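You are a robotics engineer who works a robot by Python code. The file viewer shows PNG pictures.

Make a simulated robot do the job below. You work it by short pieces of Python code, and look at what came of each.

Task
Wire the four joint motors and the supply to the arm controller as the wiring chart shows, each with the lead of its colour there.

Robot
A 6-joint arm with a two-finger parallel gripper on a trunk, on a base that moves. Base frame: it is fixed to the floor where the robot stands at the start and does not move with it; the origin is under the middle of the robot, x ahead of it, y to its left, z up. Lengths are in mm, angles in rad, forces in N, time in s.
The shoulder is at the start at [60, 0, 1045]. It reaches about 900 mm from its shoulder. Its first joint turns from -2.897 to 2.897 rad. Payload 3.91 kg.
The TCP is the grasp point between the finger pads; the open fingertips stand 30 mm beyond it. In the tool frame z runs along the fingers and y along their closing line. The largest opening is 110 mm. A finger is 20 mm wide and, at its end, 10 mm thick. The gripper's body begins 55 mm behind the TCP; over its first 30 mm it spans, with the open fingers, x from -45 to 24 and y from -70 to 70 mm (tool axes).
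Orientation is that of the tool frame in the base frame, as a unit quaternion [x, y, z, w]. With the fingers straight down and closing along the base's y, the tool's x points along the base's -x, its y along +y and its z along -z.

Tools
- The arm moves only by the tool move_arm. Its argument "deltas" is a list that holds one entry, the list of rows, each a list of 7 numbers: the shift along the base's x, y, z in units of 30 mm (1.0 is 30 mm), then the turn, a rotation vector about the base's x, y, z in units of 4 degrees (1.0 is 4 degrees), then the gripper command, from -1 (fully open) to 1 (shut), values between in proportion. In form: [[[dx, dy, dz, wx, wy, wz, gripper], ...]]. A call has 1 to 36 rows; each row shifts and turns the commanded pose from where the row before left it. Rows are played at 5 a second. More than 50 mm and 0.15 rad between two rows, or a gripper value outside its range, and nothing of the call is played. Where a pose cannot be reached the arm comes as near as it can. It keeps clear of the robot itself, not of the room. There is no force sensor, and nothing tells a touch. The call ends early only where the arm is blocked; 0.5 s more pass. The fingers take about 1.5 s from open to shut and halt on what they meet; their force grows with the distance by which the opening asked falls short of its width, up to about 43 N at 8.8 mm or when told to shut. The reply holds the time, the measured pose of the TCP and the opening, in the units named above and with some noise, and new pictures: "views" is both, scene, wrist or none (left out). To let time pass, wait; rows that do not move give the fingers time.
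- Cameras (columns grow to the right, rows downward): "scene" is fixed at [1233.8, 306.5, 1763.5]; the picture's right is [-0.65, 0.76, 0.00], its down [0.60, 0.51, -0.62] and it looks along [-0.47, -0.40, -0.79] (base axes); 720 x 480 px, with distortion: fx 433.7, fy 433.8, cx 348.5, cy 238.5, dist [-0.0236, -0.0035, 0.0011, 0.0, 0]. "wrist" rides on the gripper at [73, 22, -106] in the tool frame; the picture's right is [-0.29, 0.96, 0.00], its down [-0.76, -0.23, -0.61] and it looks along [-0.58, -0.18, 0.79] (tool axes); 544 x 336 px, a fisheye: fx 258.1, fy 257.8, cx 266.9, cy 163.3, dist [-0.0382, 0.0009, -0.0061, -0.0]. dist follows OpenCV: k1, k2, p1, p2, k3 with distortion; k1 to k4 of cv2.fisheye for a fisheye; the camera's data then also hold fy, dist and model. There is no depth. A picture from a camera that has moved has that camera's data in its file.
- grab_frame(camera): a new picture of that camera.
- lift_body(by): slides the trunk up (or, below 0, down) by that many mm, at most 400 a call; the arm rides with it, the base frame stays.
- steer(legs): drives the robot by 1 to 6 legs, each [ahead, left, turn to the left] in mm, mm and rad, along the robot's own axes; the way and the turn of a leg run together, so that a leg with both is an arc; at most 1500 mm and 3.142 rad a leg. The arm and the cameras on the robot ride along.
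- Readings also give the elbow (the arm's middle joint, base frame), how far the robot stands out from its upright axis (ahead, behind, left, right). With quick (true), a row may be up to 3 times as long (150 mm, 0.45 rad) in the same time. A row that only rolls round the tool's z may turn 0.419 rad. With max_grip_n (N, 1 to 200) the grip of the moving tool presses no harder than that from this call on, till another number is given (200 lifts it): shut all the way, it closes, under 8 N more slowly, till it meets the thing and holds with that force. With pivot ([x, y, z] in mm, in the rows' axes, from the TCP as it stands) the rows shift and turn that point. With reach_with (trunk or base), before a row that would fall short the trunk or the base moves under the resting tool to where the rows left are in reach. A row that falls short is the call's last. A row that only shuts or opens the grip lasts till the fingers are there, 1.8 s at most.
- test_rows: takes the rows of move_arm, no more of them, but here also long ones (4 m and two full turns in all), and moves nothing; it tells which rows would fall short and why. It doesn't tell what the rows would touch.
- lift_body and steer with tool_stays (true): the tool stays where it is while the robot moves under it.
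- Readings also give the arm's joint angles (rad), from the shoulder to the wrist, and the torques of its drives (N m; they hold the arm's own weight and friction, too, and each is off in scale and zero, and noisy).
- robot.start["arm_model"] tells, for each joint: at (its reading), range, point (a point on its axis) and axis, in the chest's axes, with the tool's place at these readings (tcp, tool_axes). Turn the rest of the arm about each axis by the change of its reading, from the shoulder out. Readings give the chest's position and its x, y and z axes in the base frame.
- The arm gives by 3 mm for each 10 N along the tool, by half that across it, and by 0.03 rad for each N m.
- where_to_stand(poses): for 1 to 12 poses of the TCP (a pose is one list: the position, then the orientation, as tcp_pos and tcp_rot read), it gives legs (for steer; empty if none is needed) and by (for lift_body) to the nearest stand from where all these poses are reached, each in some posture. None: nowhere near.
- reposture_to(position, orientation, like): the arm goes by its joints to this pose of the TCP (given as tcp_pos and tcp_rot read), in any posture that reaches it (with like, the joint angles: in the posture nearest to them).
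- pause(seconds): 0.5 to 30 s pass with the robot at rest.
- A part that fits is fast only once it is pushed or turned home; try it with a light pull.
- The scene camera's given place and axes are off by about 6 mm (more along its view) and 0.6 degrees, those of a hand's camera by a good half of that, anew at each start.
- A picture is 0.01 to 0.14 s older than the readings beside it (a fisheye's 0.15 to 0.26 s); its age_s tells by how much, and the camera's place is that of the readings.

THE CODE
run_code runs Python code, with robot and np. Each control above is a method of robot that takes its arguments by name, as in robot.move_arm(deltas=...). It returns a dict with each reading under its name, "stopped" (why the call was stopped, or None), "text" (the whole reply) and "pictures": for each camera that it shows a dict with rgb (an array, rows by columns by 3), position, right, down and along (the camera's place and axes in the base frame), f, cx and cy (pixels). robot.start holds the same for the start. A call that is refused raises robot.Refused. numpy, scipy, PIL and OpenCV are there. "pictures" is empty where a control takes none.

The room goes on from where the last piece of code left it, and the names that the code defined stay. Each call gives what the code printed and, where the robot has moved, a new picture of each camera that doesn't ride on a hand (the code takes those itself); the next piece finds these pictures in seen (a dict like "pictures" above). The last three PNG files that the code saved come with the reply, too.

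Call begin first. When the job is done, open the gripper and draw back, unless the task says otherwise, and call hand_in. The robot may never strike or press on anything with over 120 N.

Request:
begin()

```text
The code runs in /workdir/runs/start0.
time: 0.0
tcp_pos: [231.8, -243.0, 1149.5]
tcp_rot: [0.0, 1.0, -0.001, 0.0]
finger_gap: 110.3
joint angles: [0.958, -0.014, 0.0, 1.658, 0.0, 1.497, -0.958]
joint torques: [-0.45, -5.86, 0.42, -7.2, 0.01, 0.03, 0.0]
elbow: [39.6, 29.9, 1406.4]
trunk travel left (down, up): [-485.0, 105.0]
robot x, y, heading: [5.5, 0.1, 0.001]
stands out: [296.0, 296.0, 296.0, 314.0]
chest position: [0.9, 1.3, 1045.4]
chest axes: [[1.0, 0.0, 0.0001], [0.0, 1.0, -0.0001], [-0.0001, 0.0001, 1.0]]
at 0 s; pictures: scene
```

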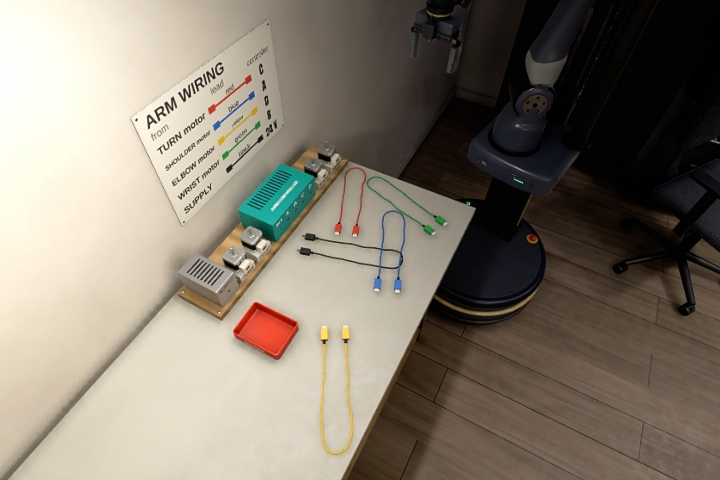

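```python
import pprint
from PIL import Image
s=robot.start
for k,v in s.items():
    if k!='pictures': print(k, v)
for k,v in s['pictures'].items():
    print(k,{a:(b if a!='rgb' else b.shape) for a,b in v.items()})
im=Image.fromarray(s['pictures']['scene']['rgb'])
im.crop((120,10,480,360)).resize((1440,1400),Image.LANCZOS).save('a.png')
print([m for m in dir(robot) if not m.startswith('_')])
```

```text
stopped None
text time: 0.0
tcp_pos: [231.8, -243.0, 1149.5]
tcp_rot: [0.0, 1.0, -0.001, 0.0]
finger_gap: 110.3
joint angles: [0.958, -0.014, 0.0, 1.658, 0.0, 1.497, -0.958]
joint torques: [-0.45, -5.86, 0.42, -7.2, 0.01, 0.03, 0.0]
elbow: [39.6, 29.9, 1406.4]
trunk travel left (down, up): [-485.0, 105.0]
robot x, y, heading: [5.5, 0.1, 0.001]
stands out: [296.0, 296.0, 296.0, 314.0]
chest position: [0.9, 1.3, 1045.4]
chest axes: [[1.0, 0.0, 0.0001], [0.0, 1.0, -0.0001], [-0.0001, 0.0001, 1.0]]
time 0.0
tcp_pos [231.8, -243.0, 1149.5]
tcp_rot [0.0, 1.0, -0.001, 0.0]
finger_gap 110.3
joint angles [0.958, -0.014, 0.0, 1.658, 0.0, 1.497, -0.958]
joint torques [-0.45, -5.86, 0.42, -7.2, 0.01, 0.03, 0.0]
elbow [39.6, 29.9, 1406.4]
trunk travel left (down, up) [-485.0, 105.0]
robot x, y, heading [5.5, 0.1, 0.001]
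stands out [296.0, 296.0, 296.0, 314.0]
chest position [0.9, 1.3, 1045.4]
chest axes [[1.0, 0.0, 0.0001], [0.0, 1.0, -0.0001], [-0.0001, 0.0001, 1.0]]
arm_model {'at': [0.95766, -0.01326, 0.0, 1.65754, -0.00017, 1.49732, -0.95766], 'range': [[-2.86234, 2.86234], [-1.46608, 2.05949], [0.0, 0.0], [0.03491, 2.6529], [-2.86234, 2.86234], [-2.00713, 2.00713], [-3.00197, 3.00197]], 'point': [[60.0, -0.1, -165.5], [60.1, -0.1, 0.2], [59.2, 1.0, 109.3], [40.0, 28.3, 363.7], [100.5, -57.6, 325.9], [231.6, -243.9, 309.1], [231.6, -243.9, 239.1]], 'axis': [[-0.0001, 0.0001, -1.0], [0.8179, 0.5754, 0.0], [0.0, 0.0, 0.0], [0.8179, 0.5754, 0.0], [0.5738, -0.8157, -0.0735], [0.8179, 0.5754, -0.0001], [-0.0001, 0.0001, -1.0]], 'slides': [False, False, False, False, False, False, False], 'tcp': [231.6, -243.9, 104.1], 'tool_axes': [[-1.0, 0.0001, 0.0001], [0.0001, 1.0, 0.0001], [-0.0001, 0.0001, -1.0]]}
scene {'position': array([1233.8,  306.5, 1763.5]), 'right': array([-0.6482,  0.7615,  0.    ]), 'down': array([ 0.5992,  0.5101, -0.6171]), 'along': array([-0.4699, -0.4   , -0.7869]), 'f': 433.7, 'cx': 348.5, 'cy': 238.5, 'fy': 433.8, 'dist': array([-0.0236, -0.0035,  0.0011,  0.    ,  0.    ]), 'model': 'radial', 'age_s': 0.129, 'rgb': (480, 720, 3)}
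wrist {'position': array([ 157.6, -220.4, 1253. ]), 'right': array([2.907e-01, 9.568e-01, 1.000e-04]), 'down': array([ 0.7604, -0.2311,  0.607 ]), 'along': array([ 0.5809, -0.1764, -0.7947]), 'f': 258.1, 'cx': 266.9, 'cy': 163.3, 'fy': 257.8, 'dist': array([-0.0382,  0.0009, -0.0061, -0.    ]), 'model': 'fisheye', 'age_s': 0.2, 'rgb': (336, 544, 3)}
['Refused', 'start']
at 0 s; pictures: a.png
```

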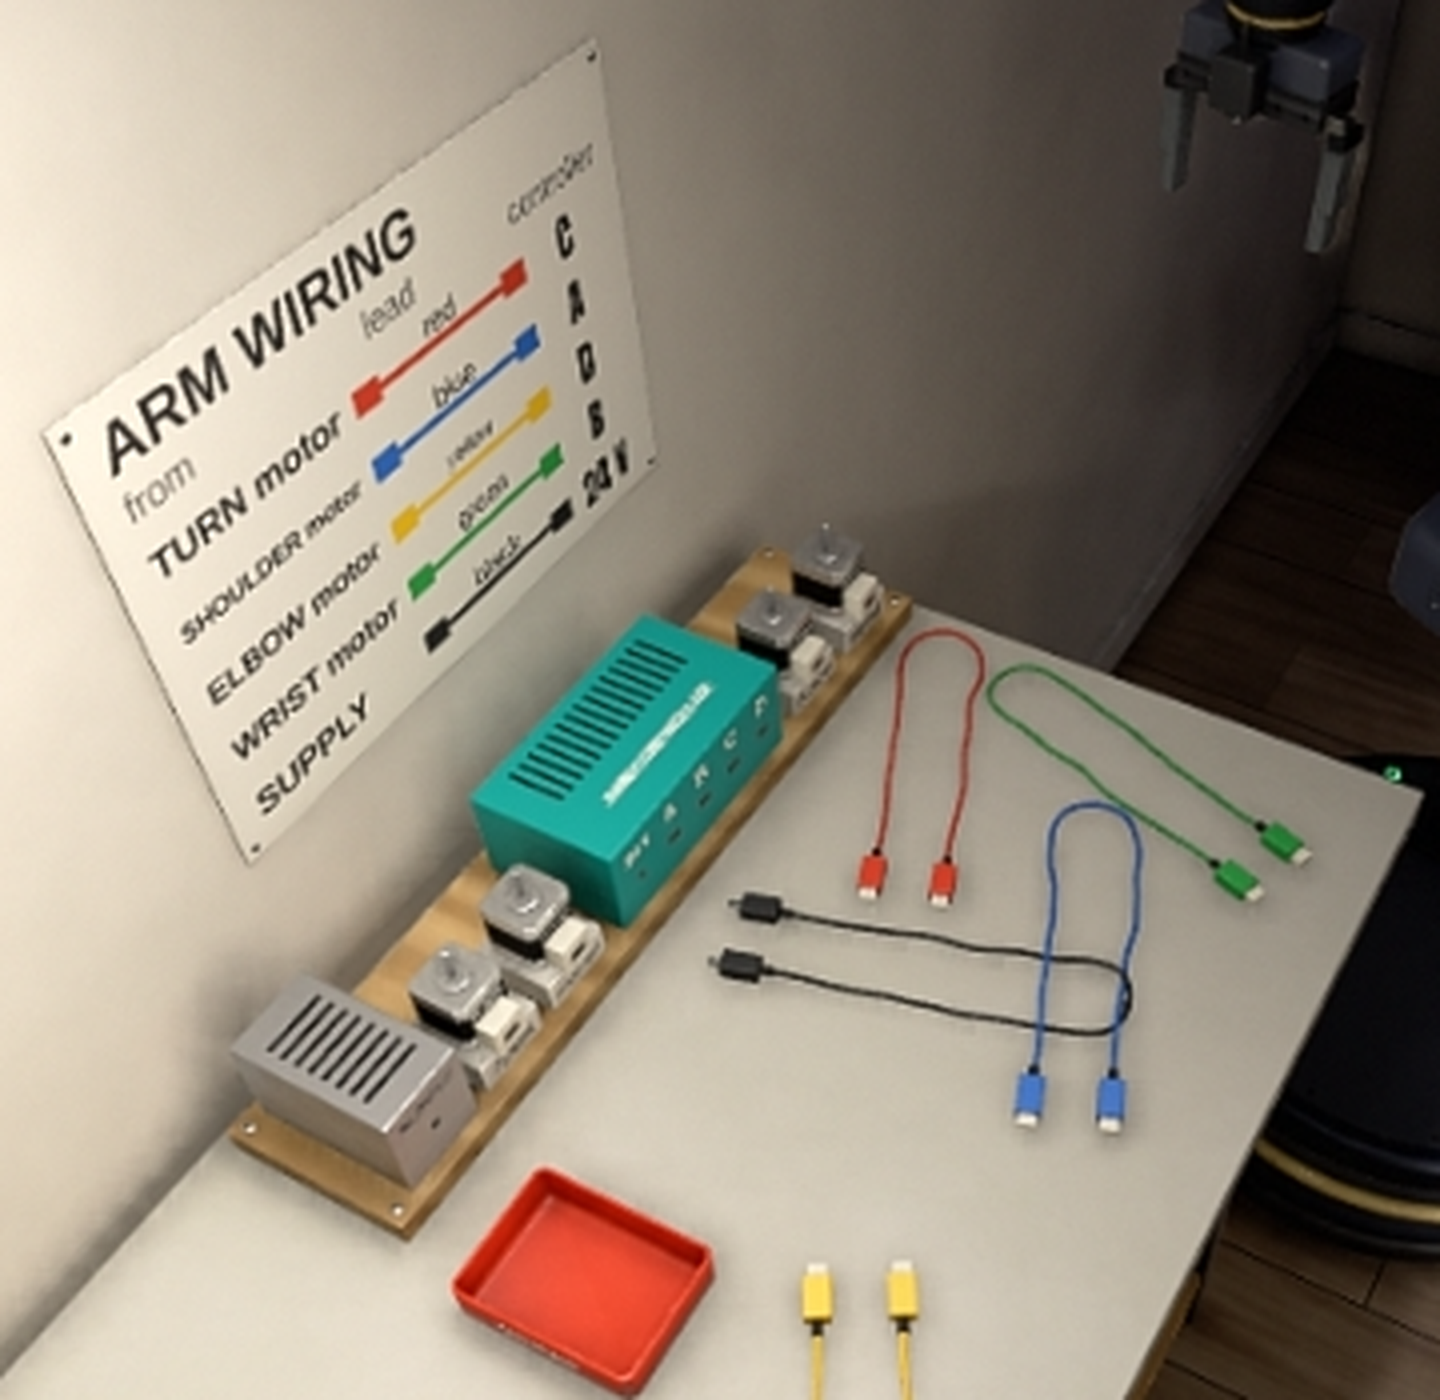

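```python
import cv2, time
from scipy.spatial.transform import Rotation as Rot
np.set_printoptions(precision=2,suppress=True,linewidth=160)
def Kof(p): return np.array([[p['f'],0,p['cx']],[0,p.get('fy',p['f']),p['cy']],[0,0,1.]])
def Rc(p): return np.array([p['right'],p['down'],p['along']],float).T
def ray(p,uv):
    uv=np.array(uv,float).reshape(-1,1,2)
    if p['model']=='fisheye': n=cv2.fisheye.undistortPoints(uv,Kof(p),np.array(p['dist'],float))
    else: n=cv2.undistortPoints(uv,Kof(p),np.array(p['dist'],float))
    n=n.reshape(-1,2); d=np.c_[n,np.ones(len(n))]@Rc(p).T
    d/=np.linalg.norm(d,axis=1)[:,None]
    return d
def proj(p,X):
    X=np.array(X,float).reshape(-1,3); c=(X-p['position'])@Rc(p)
    if p['model']=='fisheye':
        r=np.hypot(c[:,0],c[:,1]); th=np.arctan2(r,c[:,2]); k=p['dist']
        td=th*(1+k[0]*th**2+k[1]*th**4+k[2]*th**6+k[3]*th**8)
        s=td/np.maximum(r,1e-9)
        return np.c_[p['f']*c[:,0]*s+p['cx'],p['fy']*c[:,1]*s+p['cy']]
    u,_=cv2.projectPoints(c.reshape(-1,1,3),np.zeros(3),np.zeros(3),Kof(p),np.array(p['dist'],float))
    return u.reshape(-1,2)
def onplane(p,uv,val,ax=2):
    d=ray(p,uv); t=(val-p['position'][ax])/d[:,ax]
    return p['position']+d*t[:,None]
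def tri(obs):
    A=np.zeros((3,3));b=np.zeros(3)
    for p,uv in obs:
        d=ray(p,uv)[0]; M=np.eye(3)-np.outer(d,d); A+=M; b+=M@p['position']
    X=np.linalg.solve(A,b)
    return X,[ (proj(p,X)[0]-np.array(uv)).round(1).tolist() for p,uv in obs]
def show(p,name='a.png',box=None,sc=2.5,gain=1):
    a=p['rgb'] if isinstance(p,dict) else p
    if gain!=1: a=(255*(a/255.)**(1/gain)).astype(np.uint8)
    im=Image.fromarray(a)
    if box: im=im.crop(box)
    im.resize((int(im.width*sc),int(im.height*sc)),Image.BICUBIC).save(name)
S0=s['pictures']['scene']; W0=s['pictures']['wrist']
show(W0,gain=1.5)
for z in (700,750,800):
    print(z,onplane(S0,[(475,208),(348,162),(345,480),(10,480),(222,318),(180,293)],z))
```

```text
700 [[ 229.9     1.23  700.  ]
 [ 331.84 -463.68  700.  ]
 [1112.59  193.32  700.  ]
 [1598.37 -364.96  700.  ]
 [1032.53 -318.48  700.  ]
 [1059.56 -471.8   700.  ]]
750 [[ 277.1    15.59  750.  ]
 [ 374.24 -427.47  750.  ]
 [1118.29  198.64  750.  ]
 [1581.23 -333.39  750.  ]
 [1041.99 -289.1   750.  ]
 [1067.76 -435.21  750.  ]]
800 [[ 324.3    29.94  800.  ]
 [ 416.65 -391.26  800.  ]
 [1123.98  203.96  800.  ]
 [1564.09 -301.82  800.  ]
 [1051.45 -259.72  800.  ]
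 [1075.95 -398.62  800.  ]]
at 0 s; pictures: a.png
```

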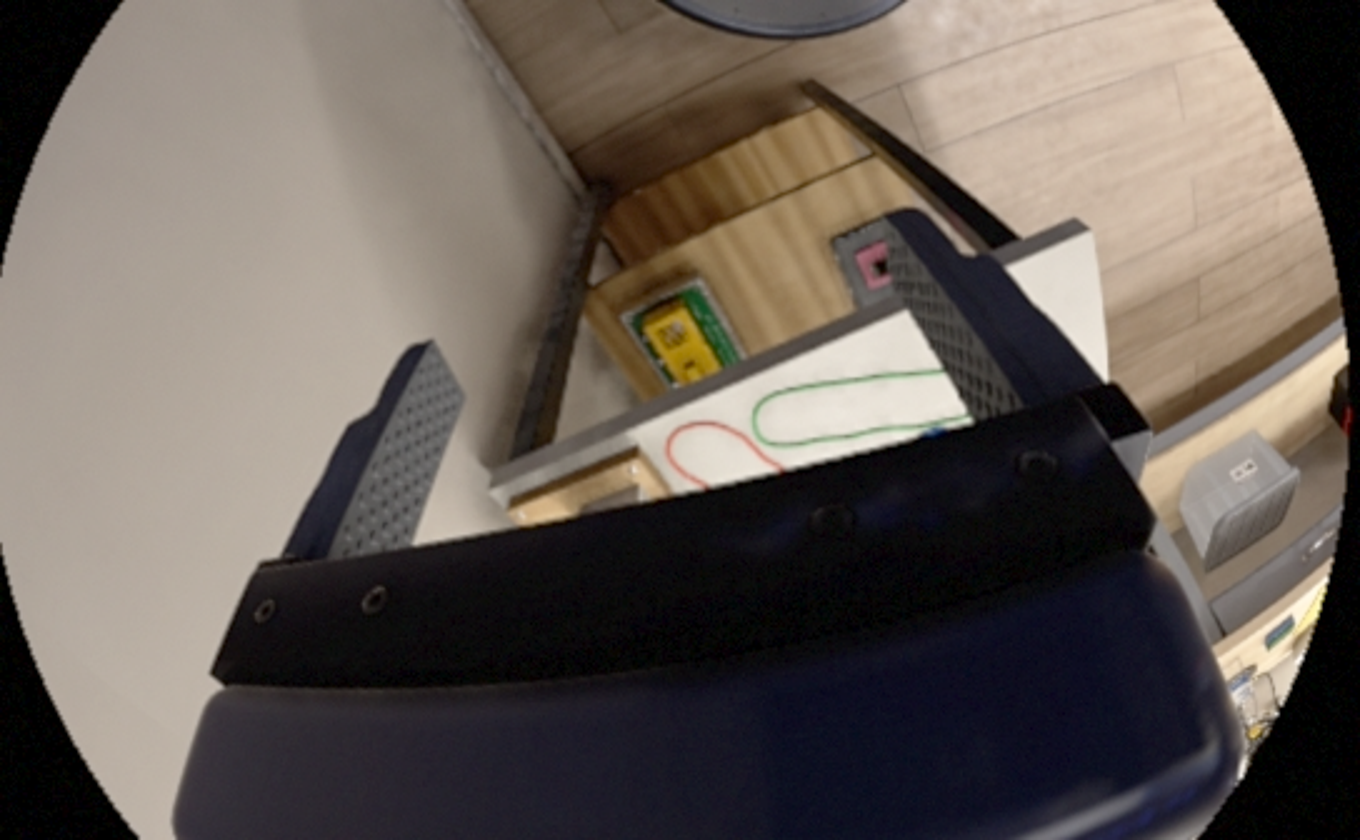

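```python
print(tri([(S0,(475.5,208.5)),(W0,(1089/2.5,233/2.5))]))
print(tri([(S0,(120+895/4,10+602/4)),(W0,(634/2.5,468/2.5))]))
def topview(p,z,x0,x1,y0,y1,res=1.0):
    # image: right = +x, up = +y
    xs=np.arange(x0,x1,res); ys=np.arange(y1,y0,-res)
    X,Y=np.meshgrid(xs,ys); P=np.c_[X.ravel(),Y.ravel(),np.full(X.size,z)]
    uv=proj(p,P).astype(np.float32).reshape(X.shape+(2,))
    return cv2.remap(p['rgb'],uv[...,0],uv[...,1],cv2.INTER_CUBIC)
def grid(a,x0,x1,y0,y1,res,step=100):
    a=a.copy()
    for x in range(int(np.ceil(x0/step))*step,int(x1),step):
        u=int((x-x0)/res); a[:,u]=(a[:,u]*0.6).astype(np.uint8); cv2.putText(a,str(x),(u+2,12),0,0.4,(255,0,255),1)
    for y in range(int(np.ceil(y0/step))*step,int(y1),step):
        v=min(int((y1-y)/res),a.shape[0]-1); a[v]=(a[v]*0.6).astype(np.uint8); cv2.putText(a,str(y),(2,v-2),0,0.4,(255,0,255),1)
    return a
b=(200,1500,-600,300)
Image.fromarray(grid(topview(S0,780,*b),*b,1)).save('a.png')
```

```text
(array([379.13,  48.66, 857.49]), [[0.1, -0.0], [-0.1, 0.1]])
(array([ 484.23, -348.69,  875.49]), [[0.4, 0.3], [-0.7, 0.6]])
at 0 s; pictures: a.png
```

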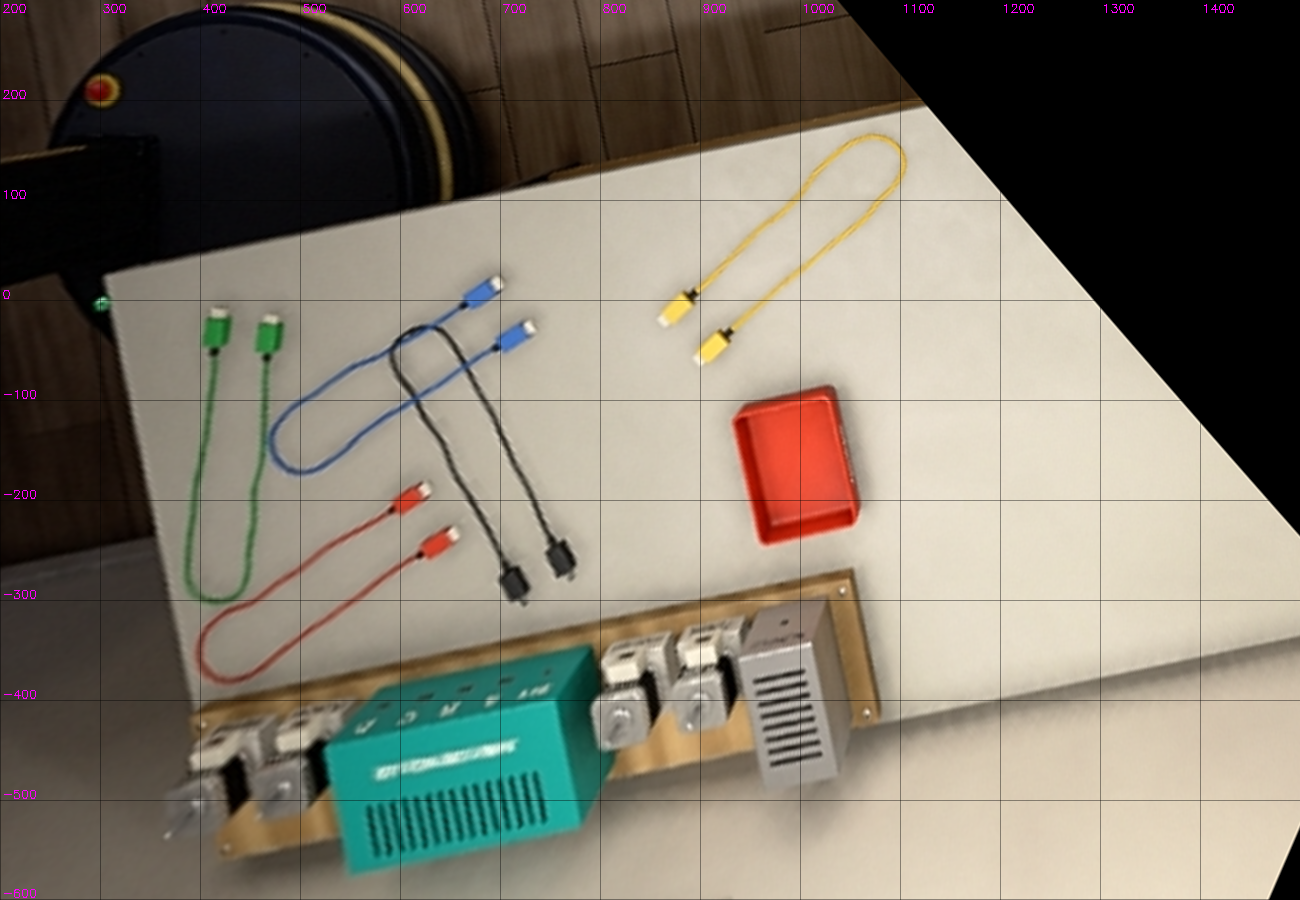

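```python
b=(200,1500,-600,300)
Image.fromarray(grid(topview(S0,858,*b),*b,1)).save('a.png')
print(onplane(S0,[(475,208),(348,162),(345,480),(10,480),(222,318),(180,293)],858))
```

```text
[[ 379.05   46.59  858.  ]
 [ 465.84 -349.26  858.  ]
 [1130.59  210.13  858.  ]
 [1544.2  -265.2   858.  ]
 [1062.43 -225.63  858.  ]
 [1085.45 -356.17  858.  ]]
at 0 s; pictures: a.png
```

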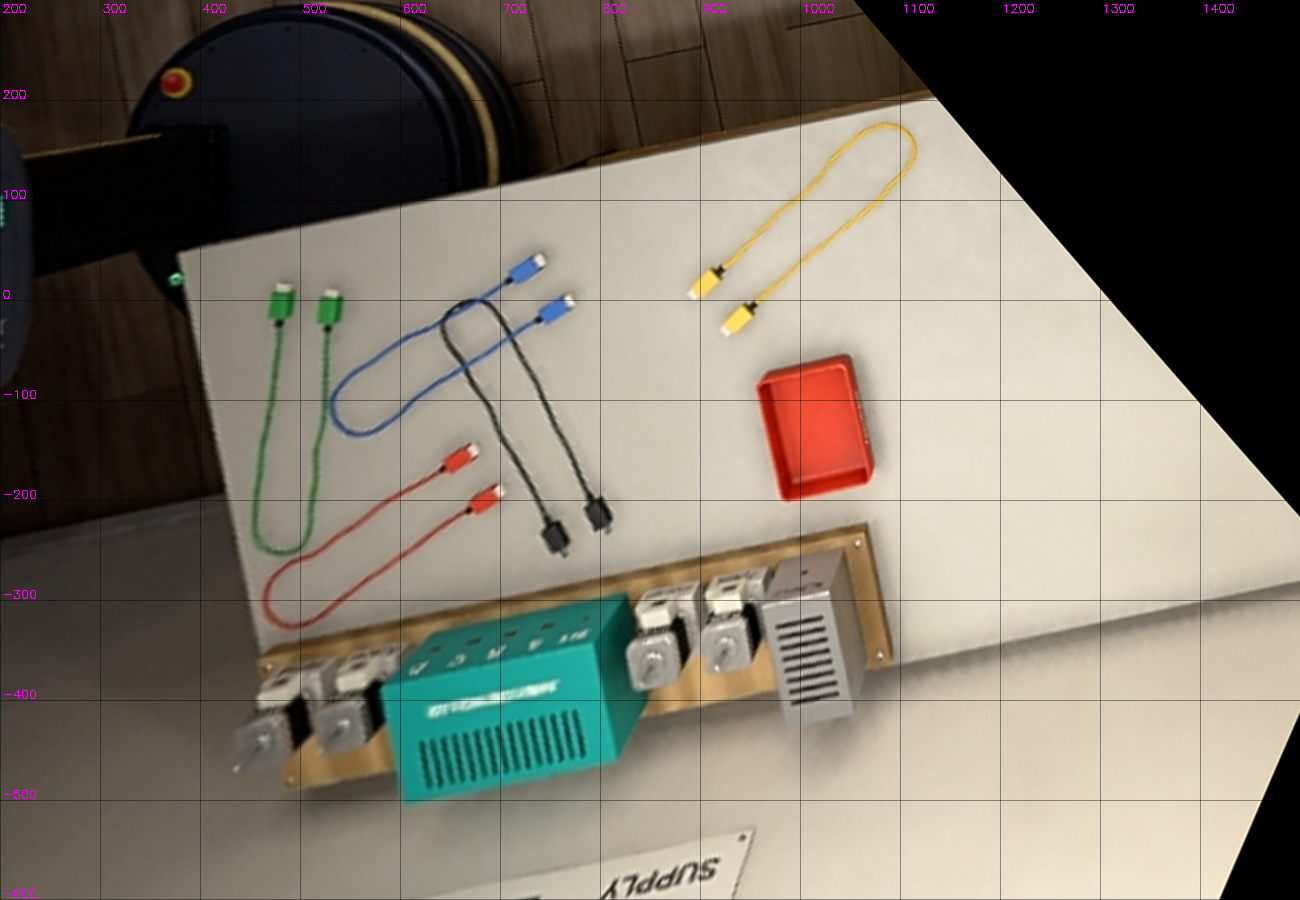

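```python
b=(-1000,1400,-800,1400)
a=topview(S0,0,*b,res=2)
a=(255*(a/255.)**(1/1.8)).astype(np.uint8)
Image.fromarray(grid(a,*b,2,200)).save('a.png')
show(S0,'b.png',box=(400,0,720,480),sc=3,gain=2.0)
print(onplane(S0,[(618,270),(688,312),(625,226)],0))
```

```text
[[-532.09  550.43    0.  ]
 [-510.71  886.89    0.  ]
 [-843.13  479.81    0.  ]]
at 0 s; pictures: a.png, b.png
```

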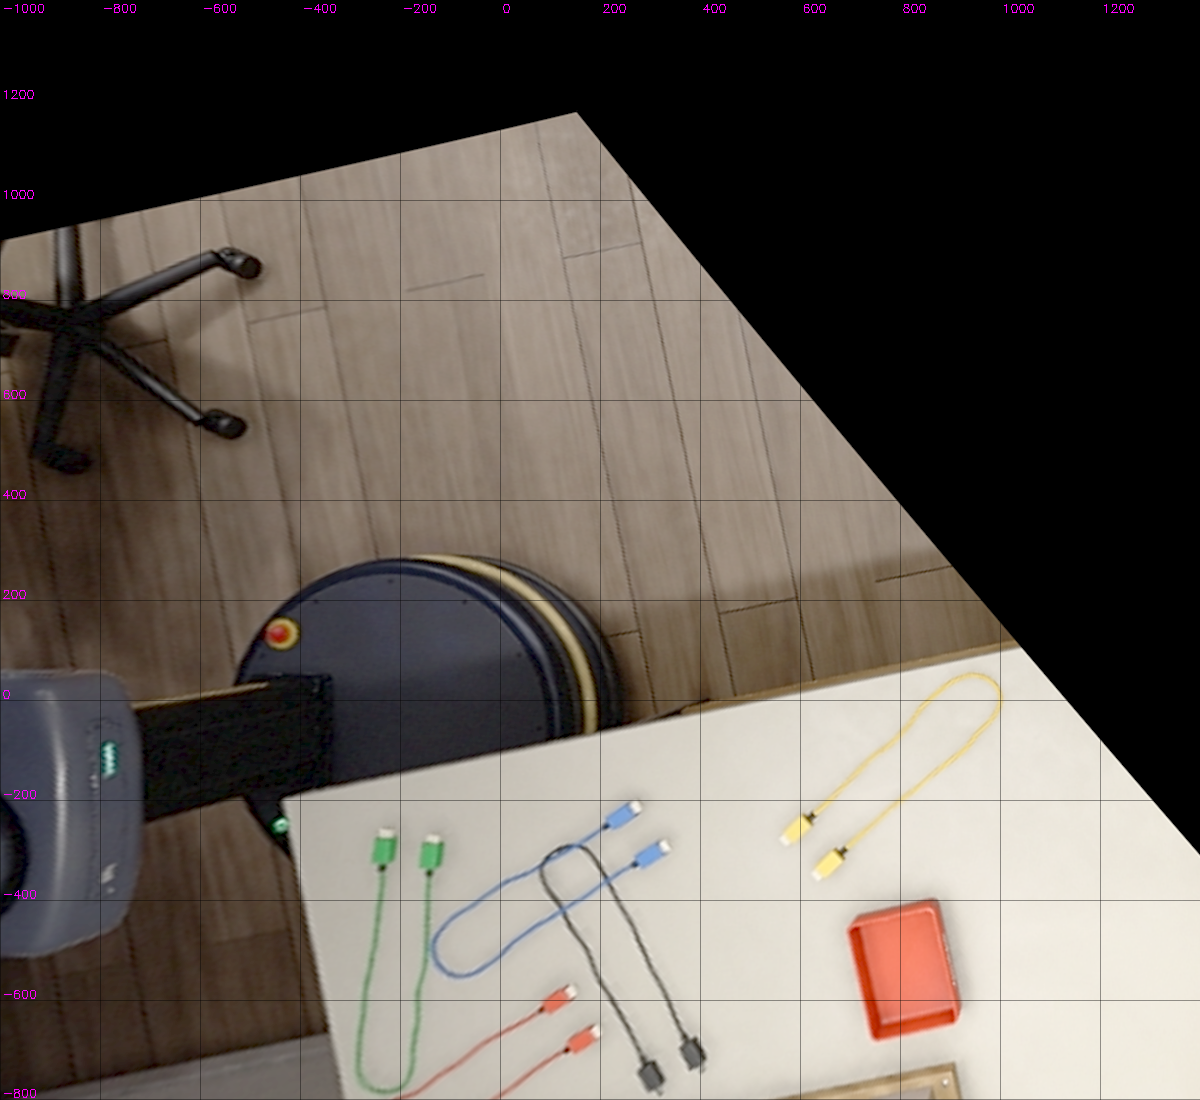

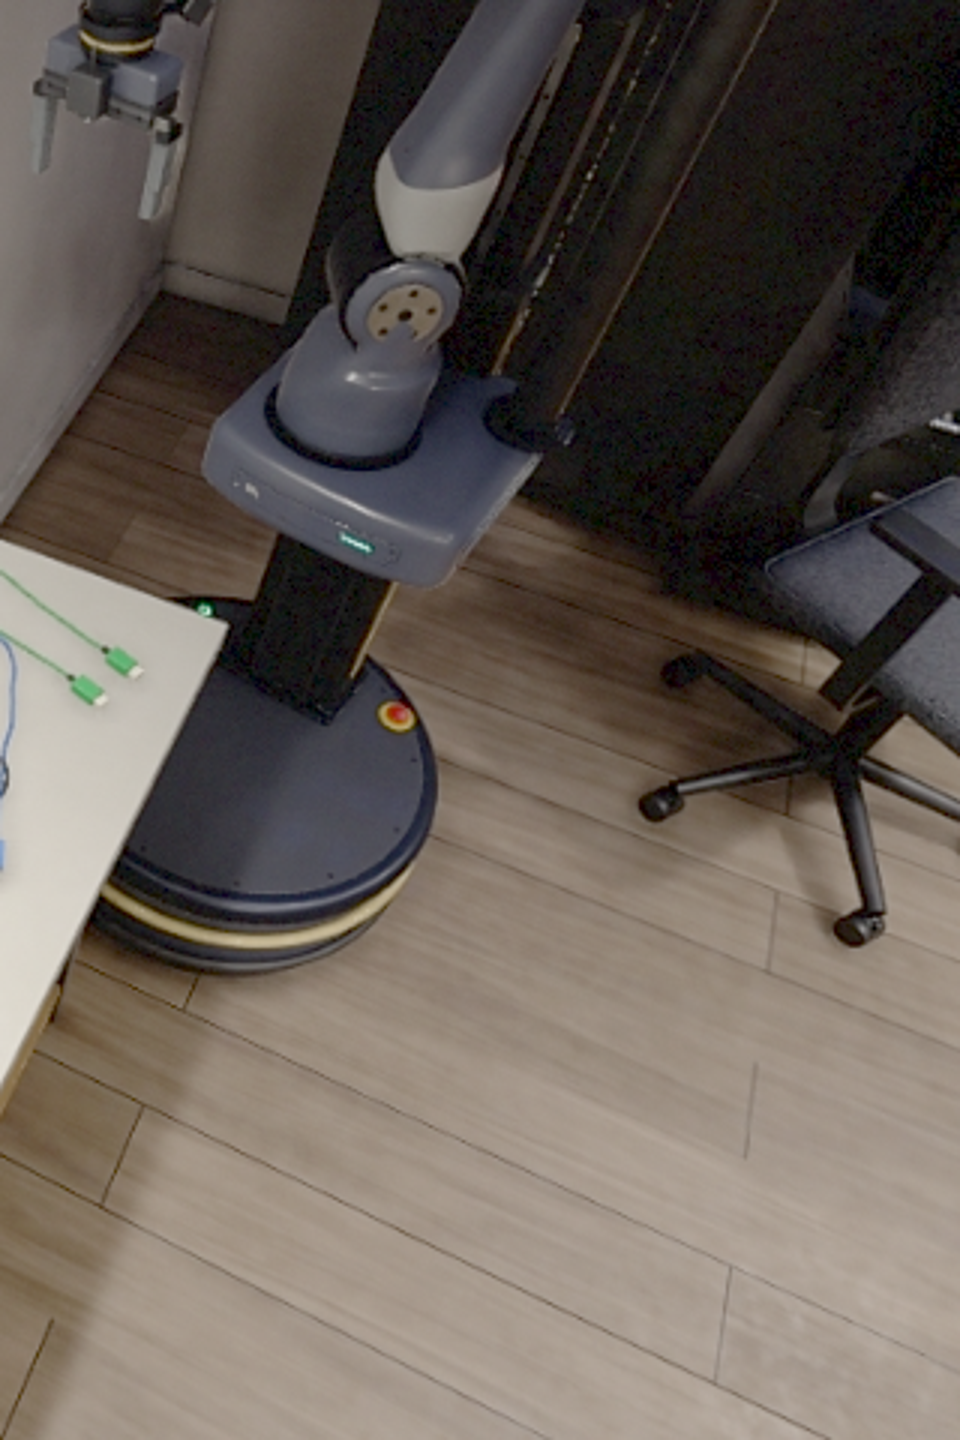

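```python
r=robot.steer(legs=[[0,560,0]])
print(r['text'])
w=robot.grab_frame(camera='wrist'); print(w.keys()); 
show(w['pictures']['wrist'],gain=1.5)
```

```text
time: 3.3
tcp_pos: [231.8, 316.4, 1149.1]
tcp_rot: [0.002, 1.0, 0.0, 0.0]
finger_gap: 110.3
joint angles: [0.958, -0.014, 0.0, 1.658, 0.0, 1.497, -0.958]
joint torques: [-0.18, -5.45, 0.33, -7.39, 0.09, 0.14, -0.02]
elbow: [38.6, 591.3, 1409.7]
trunk travel left (down, up): [-485.0, 105.0]
robot x, y, heading: [2.6, 563.8, -0.005]
stands out: [296.0, 296.0, 296.0, 314.0]
chest position: [0.1, 561.5, 1044.1]
chest axes: [[1.0, -0.0031, 0.0], [0.0031, 1.0, 0.0001], [0.0, -0.0001, 1.0]]
dict_keys(['stopped', 'text', 'taken', 'pictures'])
at 3 s; pictures: scene, a.png
```

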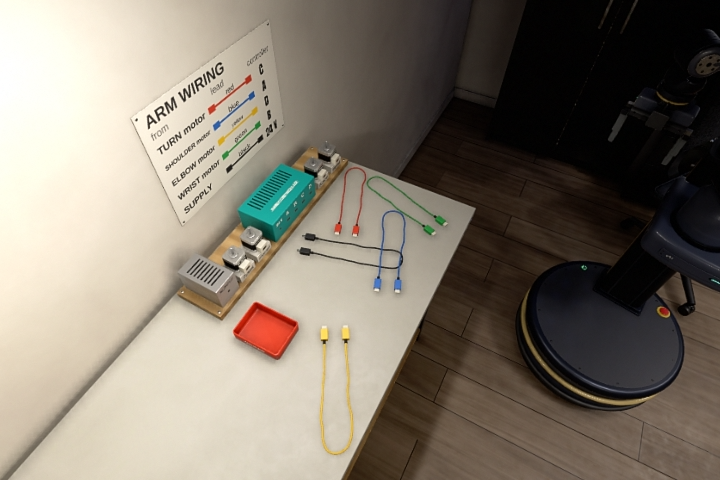

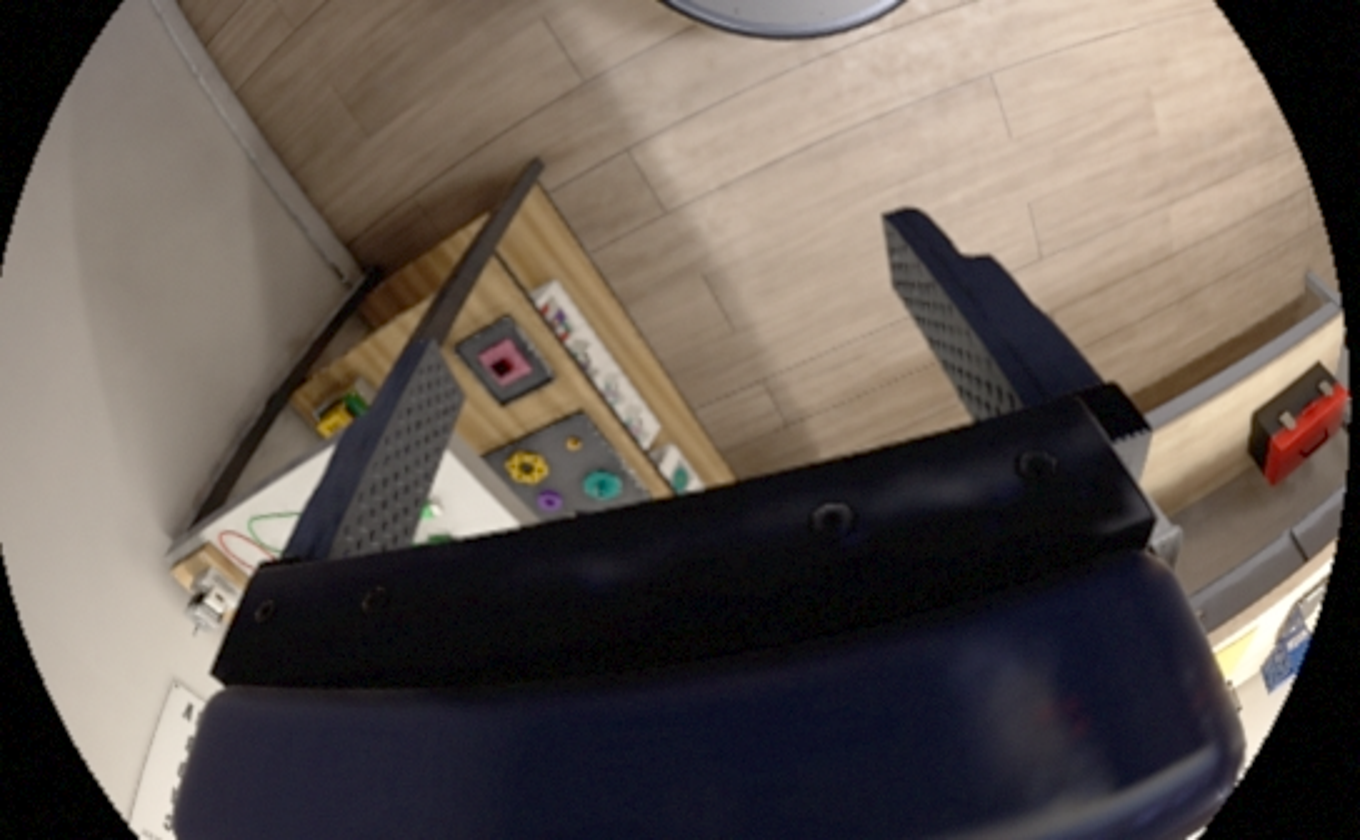

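```python
W1=w['pictures']['wrist']
print(onplane(W1,np.array([(1310,295),(1140,398),(540,162),(735,478),(375,272)])/2.5,0))
print(tri([(W1,(540/2.5,162/2.5)),(W0,(808/2.5,86/2.5))]))
ang=np.arctan2(210.13-46.59,1130.59-379.05); print(np.degrees(ang))
O=np.array([379,47,858.]); U=np.array([np.cos(ang),np.sin(ang),0]); N=np.array([-np.sin(ang),np.cos(ang),0]); Z=np.array([0,0,1.])
RT=np.c_[U,N,Z]
def T(X): return (np.array(X,float)-O)@RT
def B(x): return O+np.array(x,float)@RT.T
print(T(onplane(W1,np.array([(1310,295),(1140,398),(540,162)])/2.5,0)))
for nm,uv in dict(sup=(228,291),m3=(248,267),m2=(265,246),v24=(280,228),A=(288,219),B=(296,210),C=(303,201),D=(311,193),m1=(325,175),m0=(337,160)).items():
    print(nm,T(onplane(S0,[uv],858+45)))
```

```text
[[1258.11 2374.16    0.  ]
 [1460.87 1452.67    0.  ]
 [ 405.46   -2.8     0.  ]
 [1354.27  163.19    0.  ]
 [ 500.75 -467.32    0.  ]]
(array([408.39,  -8.13, -19.64]), [[-0.1, -0.2], [0.1, 0.2]])
12.276547405401509
[[1353.83 2087.02 -858.  ]
 [1356.02 1143.48 -858.  ]
 [  15.26  -54.29 -858.  ]]
sup [[ 561.99 -419.02   45.  ]]
m3 [[ 485.67 -418.18   45.  ]]
m2 [[ 414.21 -418.53   45.  ]]
v24 [[ 348.09 -417.91   45.  ]]
A [[ 312.75 -416.44   45.  ]]
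B [[ 276.19 -414.93   45.  ]]
C [[ 239.63 -415.77   45.  ]]
D [[ 203.73 -412.22   45.  ]]
m1 [[ 124.   -413.92   45.  ]]
m0 [[  52.4  -414.59   45.  ]]
at 3 s; pictures: none, as the robot has not moved
```

```python
last=r
def basepose(r):
    c=np.array(r['chest position']); ax=np.array(r['chest axes']); return c[:2],np.arctan2(ax[0][1],ax[0][0])
def drive(u,n,**kw):
    global last
    c,h=basepose(last); tgt=B([u,n,0])[:2]; d=tgt-c
    a=d@[np.cos(h),np.sin(h)]; l=d@[-np.sin(h),np.cos(h)]
    dh=(ang-np.pi/2)-h
    legs=[[float(a),float(l),0]]
    if abs(dh)>0.02: legs.append([0,0,float(dh)])
    last=robot.steer(legs=legs,**kw); c,h=basepose(last)
    print('base',T([*c,0])[:2],np.degrees(h-ang),last['stopped'])
drive(300,450)
print(last['text'])
show(robot.grab_frame(camera='wrist')['pictures']['wrist'],gain=1.3)
```

```text
base [298.62 451.43] -89.76762564805857 None
time: 9.8
tcp_pos: [386.3, 274.1, 1147.7]
tcp_rot: [0.626, 0.78, 0.0, 0.001]
finger_gap: 110.3
joint angles: [0.958, -0.014, 0.0, 1.658, 0.0, 1.497, -0.958]
joint torques: [-0.63, -5.88, 0.33, -7.2, -0.03, 0.03, 0.04]
elbow: [610.6, 519.3, 1407.1]
trunk travel left (down, up): [-485.0, 105.0]
robot x, y, heading: [575.1, 551.1, -1.347]
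stands out: [296.0, 296.0, 296.0, 314.0]
chest position: [574.8, 551.6, 1044.9]
chest axes: [[0.2166, -0.9763, 0.0001], [0.9763, 0.2166, -0.0001], [0.0001, 0.0001, 1.0]]
at 10 s; pictures: scene, a.png
```

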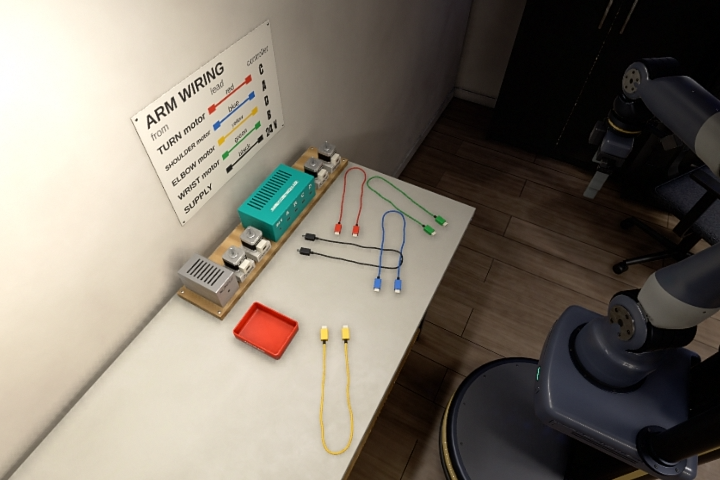

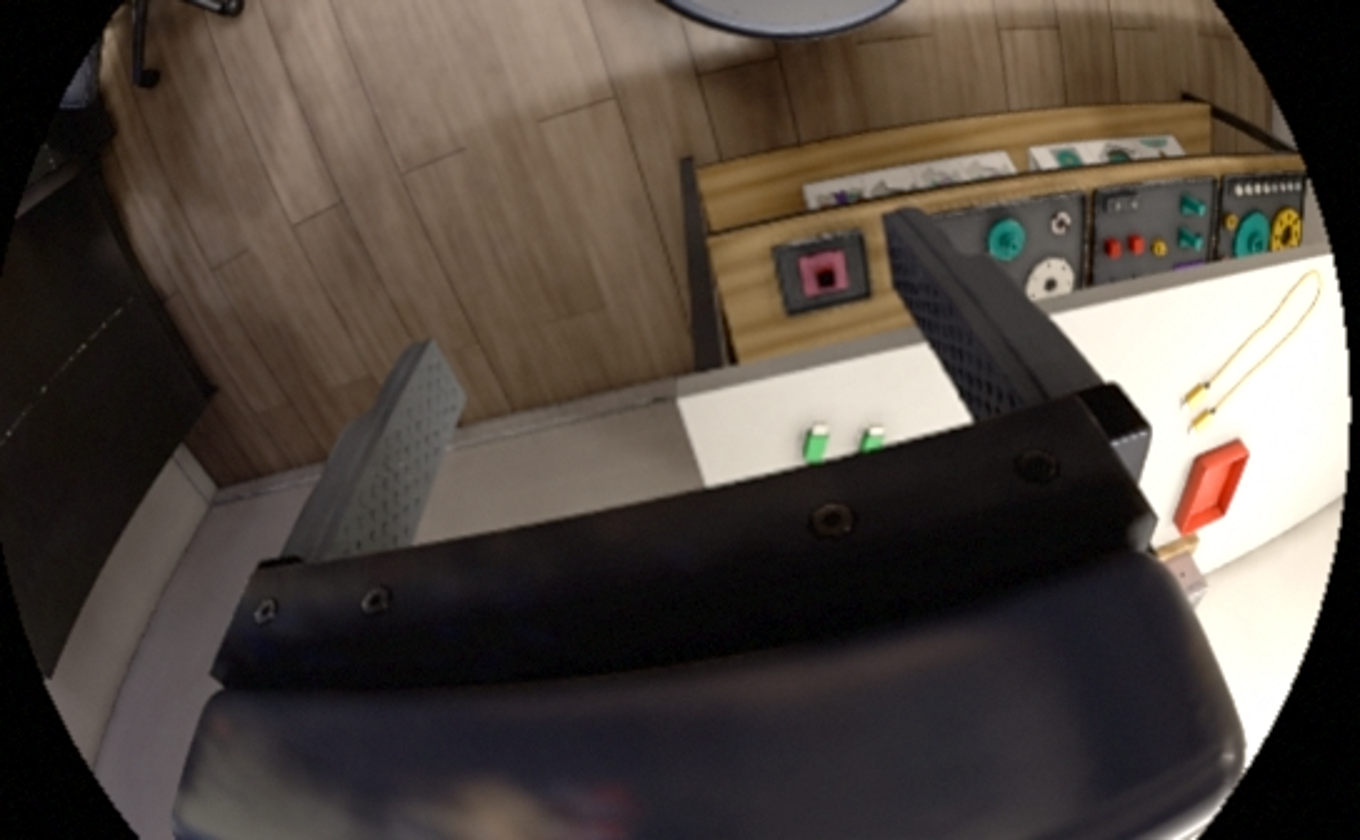

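```python
drive(300,305)
GRIP=-1.0
def gcmd(gap): return float(np.clip(1-2*gap/110.,-1,1))
def Rtool(yaw=0,tilt=0,roll=0):
    # table frame; yaw about z; tilt>0: fingers lean toward tool -x (to wall at yaw 0); roll about the horizontal tool x
    R0=np.array([[0,1,0],[1,0,0],[0,0,-1.]]).T
    return Rot.from_euler('z',yaw,degrees=True).as_matrix()@Rot.from_euler('y',roll,degrees=True).as_matrix()@Rot.from_euler('x',-tilt,degrees=True).as_matrix()@R0
def meas(r=None):
    r=r or last
    return T(r['tcp_pos']), RT.T@Rot.from_quat(r['tcp_rot']).as_matrix()
def ypr(R):
    R0=np.array([[0,1,0],[1,0,0],[0,0,-1.]]).T
    e=Rot.from_matrix(R@R0.T).as_euler('ZYX',degrees=True); return np.array([e[0],-e[2],e[1]])
CMD=meas()
def mkrows(p0,R0,p1,R1,g,step=30,astep=7,rv=None):
    d=RT@(np.array(p1,float)-p0); 
    if rv is None: rv=Rot.from_matrix(R1@R0.T).as_rotvec(degrees=True)
    w=RT@rv
    n=int(max(1,np.ceil(np.linalg.norm(d)/step),np.ceil(np.linalg.norm(w)/astep)))
    return [[*(d/n/30),*(w/n/4),g] for _ in range(n)]
def play(rows,**kw):
    global last
    for i in range(0,len(rows),36):
        last=robot.move_arm(deltas=[[[float(x) for x in r] for r in rows[i:i+36]]],**kw)
        if last['stopped']: print('STOPPED',last['stopped']); return False
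    return True
def state():
    p,R=meas(); print('t',last['time'],'tcp',p,'ypr',ypr(R),'gap',last['finger_gap'],'err',p-CMD[0],'q',last['joint angles'])
def go(p=None,R=None,gap=None,step=30,astep=7,v=True,**kw):
    global CMD,GRIP
    p=CMD[0] if p is None else np.array(p,float); R=CMD[1] if R is None else R
    if gap is not None: GRIP=gcmd(gap)
    ok=play(mkrows(*CMD,p,R,GRIP,step,astep),**kw)
    CMD=(p,R) if ok else meas()
    if v: state()
    return ok
def wr():
    p=robot.grab_frame(camera='wrist')['pictures']['wrist']; return toT(p)
def sc():
    p=robot.grab_frame(camera='scene')['pictures']['scene']; return toT(p)
def toT(p):
    q=dict(p); q['position']=T(p['position'])
    for k in ('right','down','along'): q[k]=np.array(p[k])@RT
    return q
state()
print(Rtool(0,30))
go([280,-200,200],Rtool(0,30))
print(last['text'])
P1=wr(); show(P1)
```

```text
base [299.2  308.33] -89.6967802979982 None
t 11.2 tcp [ 56.78  75.15 291.3 ] ypr [ 0.31  0.09 -0.07] gap 110.3 err [0. 0. 0.] q [0.958, -0.014, 0.0, 1.658, 0.0, 1.497, -0.958]
[[ 0.    1.    0.  ]
 [ 0.87  0.   -0.5 ]
 [-0.5   0.   -0.87]]
t 14.5 tcp [ 282.13 -199.96  199.3 ] ypr [-0.16 29.94 -0.04] gap 110.3 err [ 2.13  0.04 -0.7 ] q [0.056, 0.23, 0.0, 1.78, 0.042, 0.611, -0.075]
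time: 14.5
tcp_pos: [697.2, -88.4, 1057.3]
tcp_rot: [0.607, 0.751, -0.162, 0.201]
finger_gap: 110.3
joint angles: [0.056, 0.23, 0.0, 1.78, 0.042, 0.611, -0.075]
joint torques: [0.14, -10.27, 0.41, -6.5, 0.15, -0.67, -0.03]
elbow: [629.1, 299.8, 1407.0]
joints allow a turn about the tool's z of: [2.967, -2.793]
trunk travel left (down, up): [-485.0, 105.0]
robot x, y, heading: [603.8, 411.3, -1.348]
stands out: [531.0, 296.0, 296.0, 296.0]
chest position: [607.1, 410.7, 1046.3]
chest axes: [[0.2179, -0.976, -0.0004], [0.976, 0.2179, -0.0004], [0.0005, -0.0003, 1.0]]
at 15 s; pictures: scene, a.png
```

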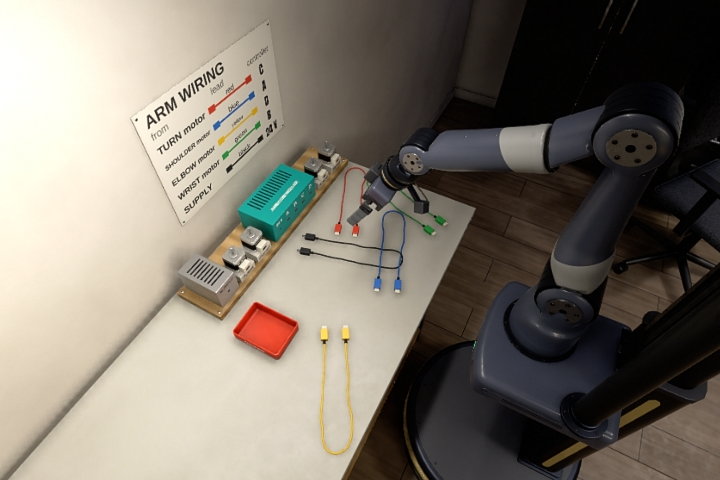

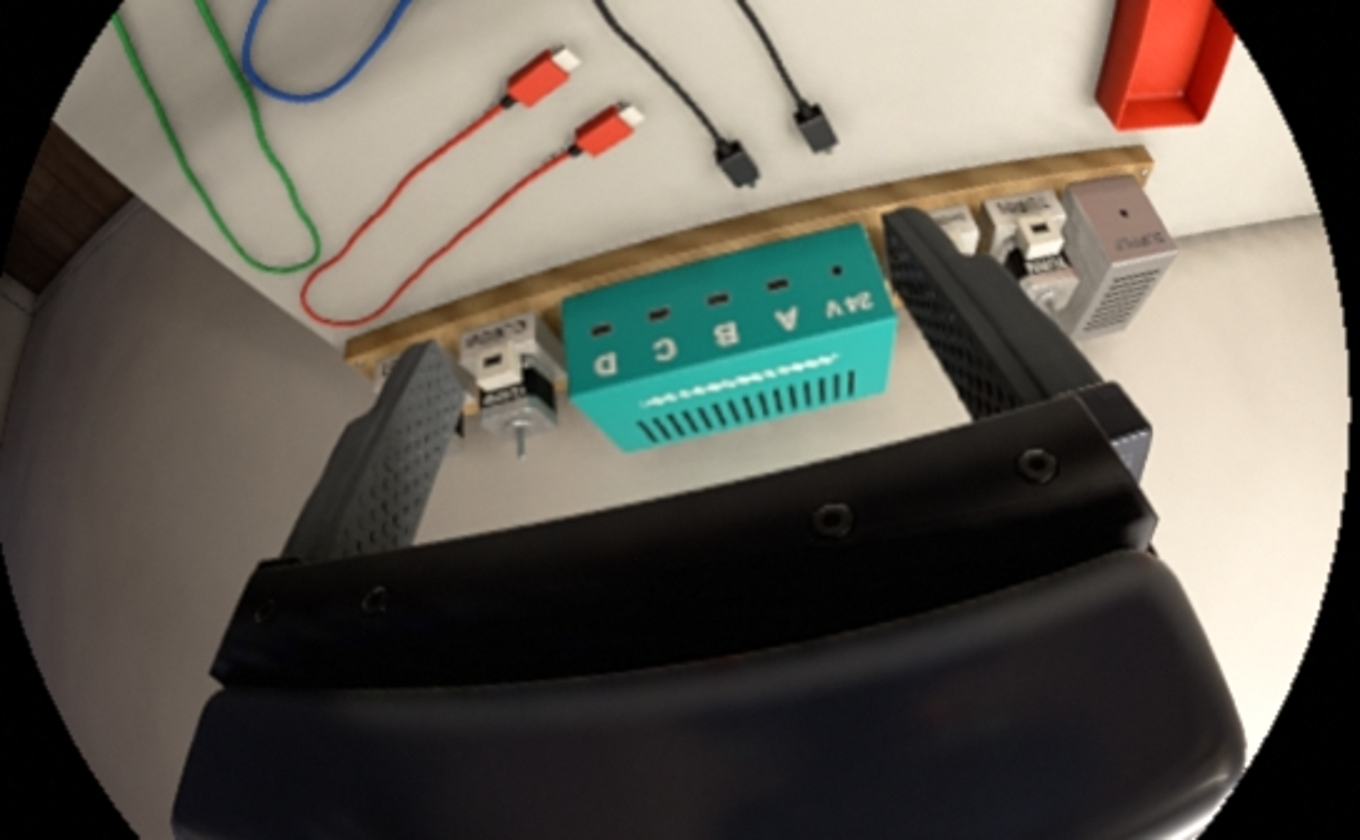

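```python
L=[];LC=[]
for i in range(10):
    last=robot.pause(seconds=0.5); p,R=meas(); L.append([*p,*ypr(R),*last['joint angles'],last['finger_gap'],*last['chest position']])
    w_=wr(); LC.append([*w_['position'],*w_['along']*100])
L=np.array(L); print(L.mean(0)); print((L.std(0)).round(4).tolist()); print(np.mean(LC,0),np.std(LC,0))
print(robot.grab_frame(camera='wrist')['text'])
go([280,-200,300],Rtool(0,75))
P2=wr(); show(P2['rgb'][::-1,::-1])
```

```text
[ 282.08 -200.16  199.5    -0.16   29.94   -0.04    0.06    0.23    0.      1.78    0.04    0.61   -0.08  110.3   607.11  410.6  1046.3 ]
[0.0293, 0.0064, 0.0, 0.0, 0.0, 0.0, 0.0, 0.0, 0.0, 0.0, 0.0, 0.0, 0.0, 0.0, 0.03, 0.0, 0.0]
[303.95 -83.23 253.69 -18.   -89.97 -39.77] [0.   0.   0.03 0.   0.   0.  ]
taken
t 21.2 tcp [ 280.65 -198.31  268.5 ] ypr [ 0.05 59.84  0.07] gap 110.3 err [  0.65   1.69 -31.5 ] q [0.075, 0.044, 0.0, 2.005, 0.895, 0.077, -0.93]
at 21 s; pictures: scene, a.png
```

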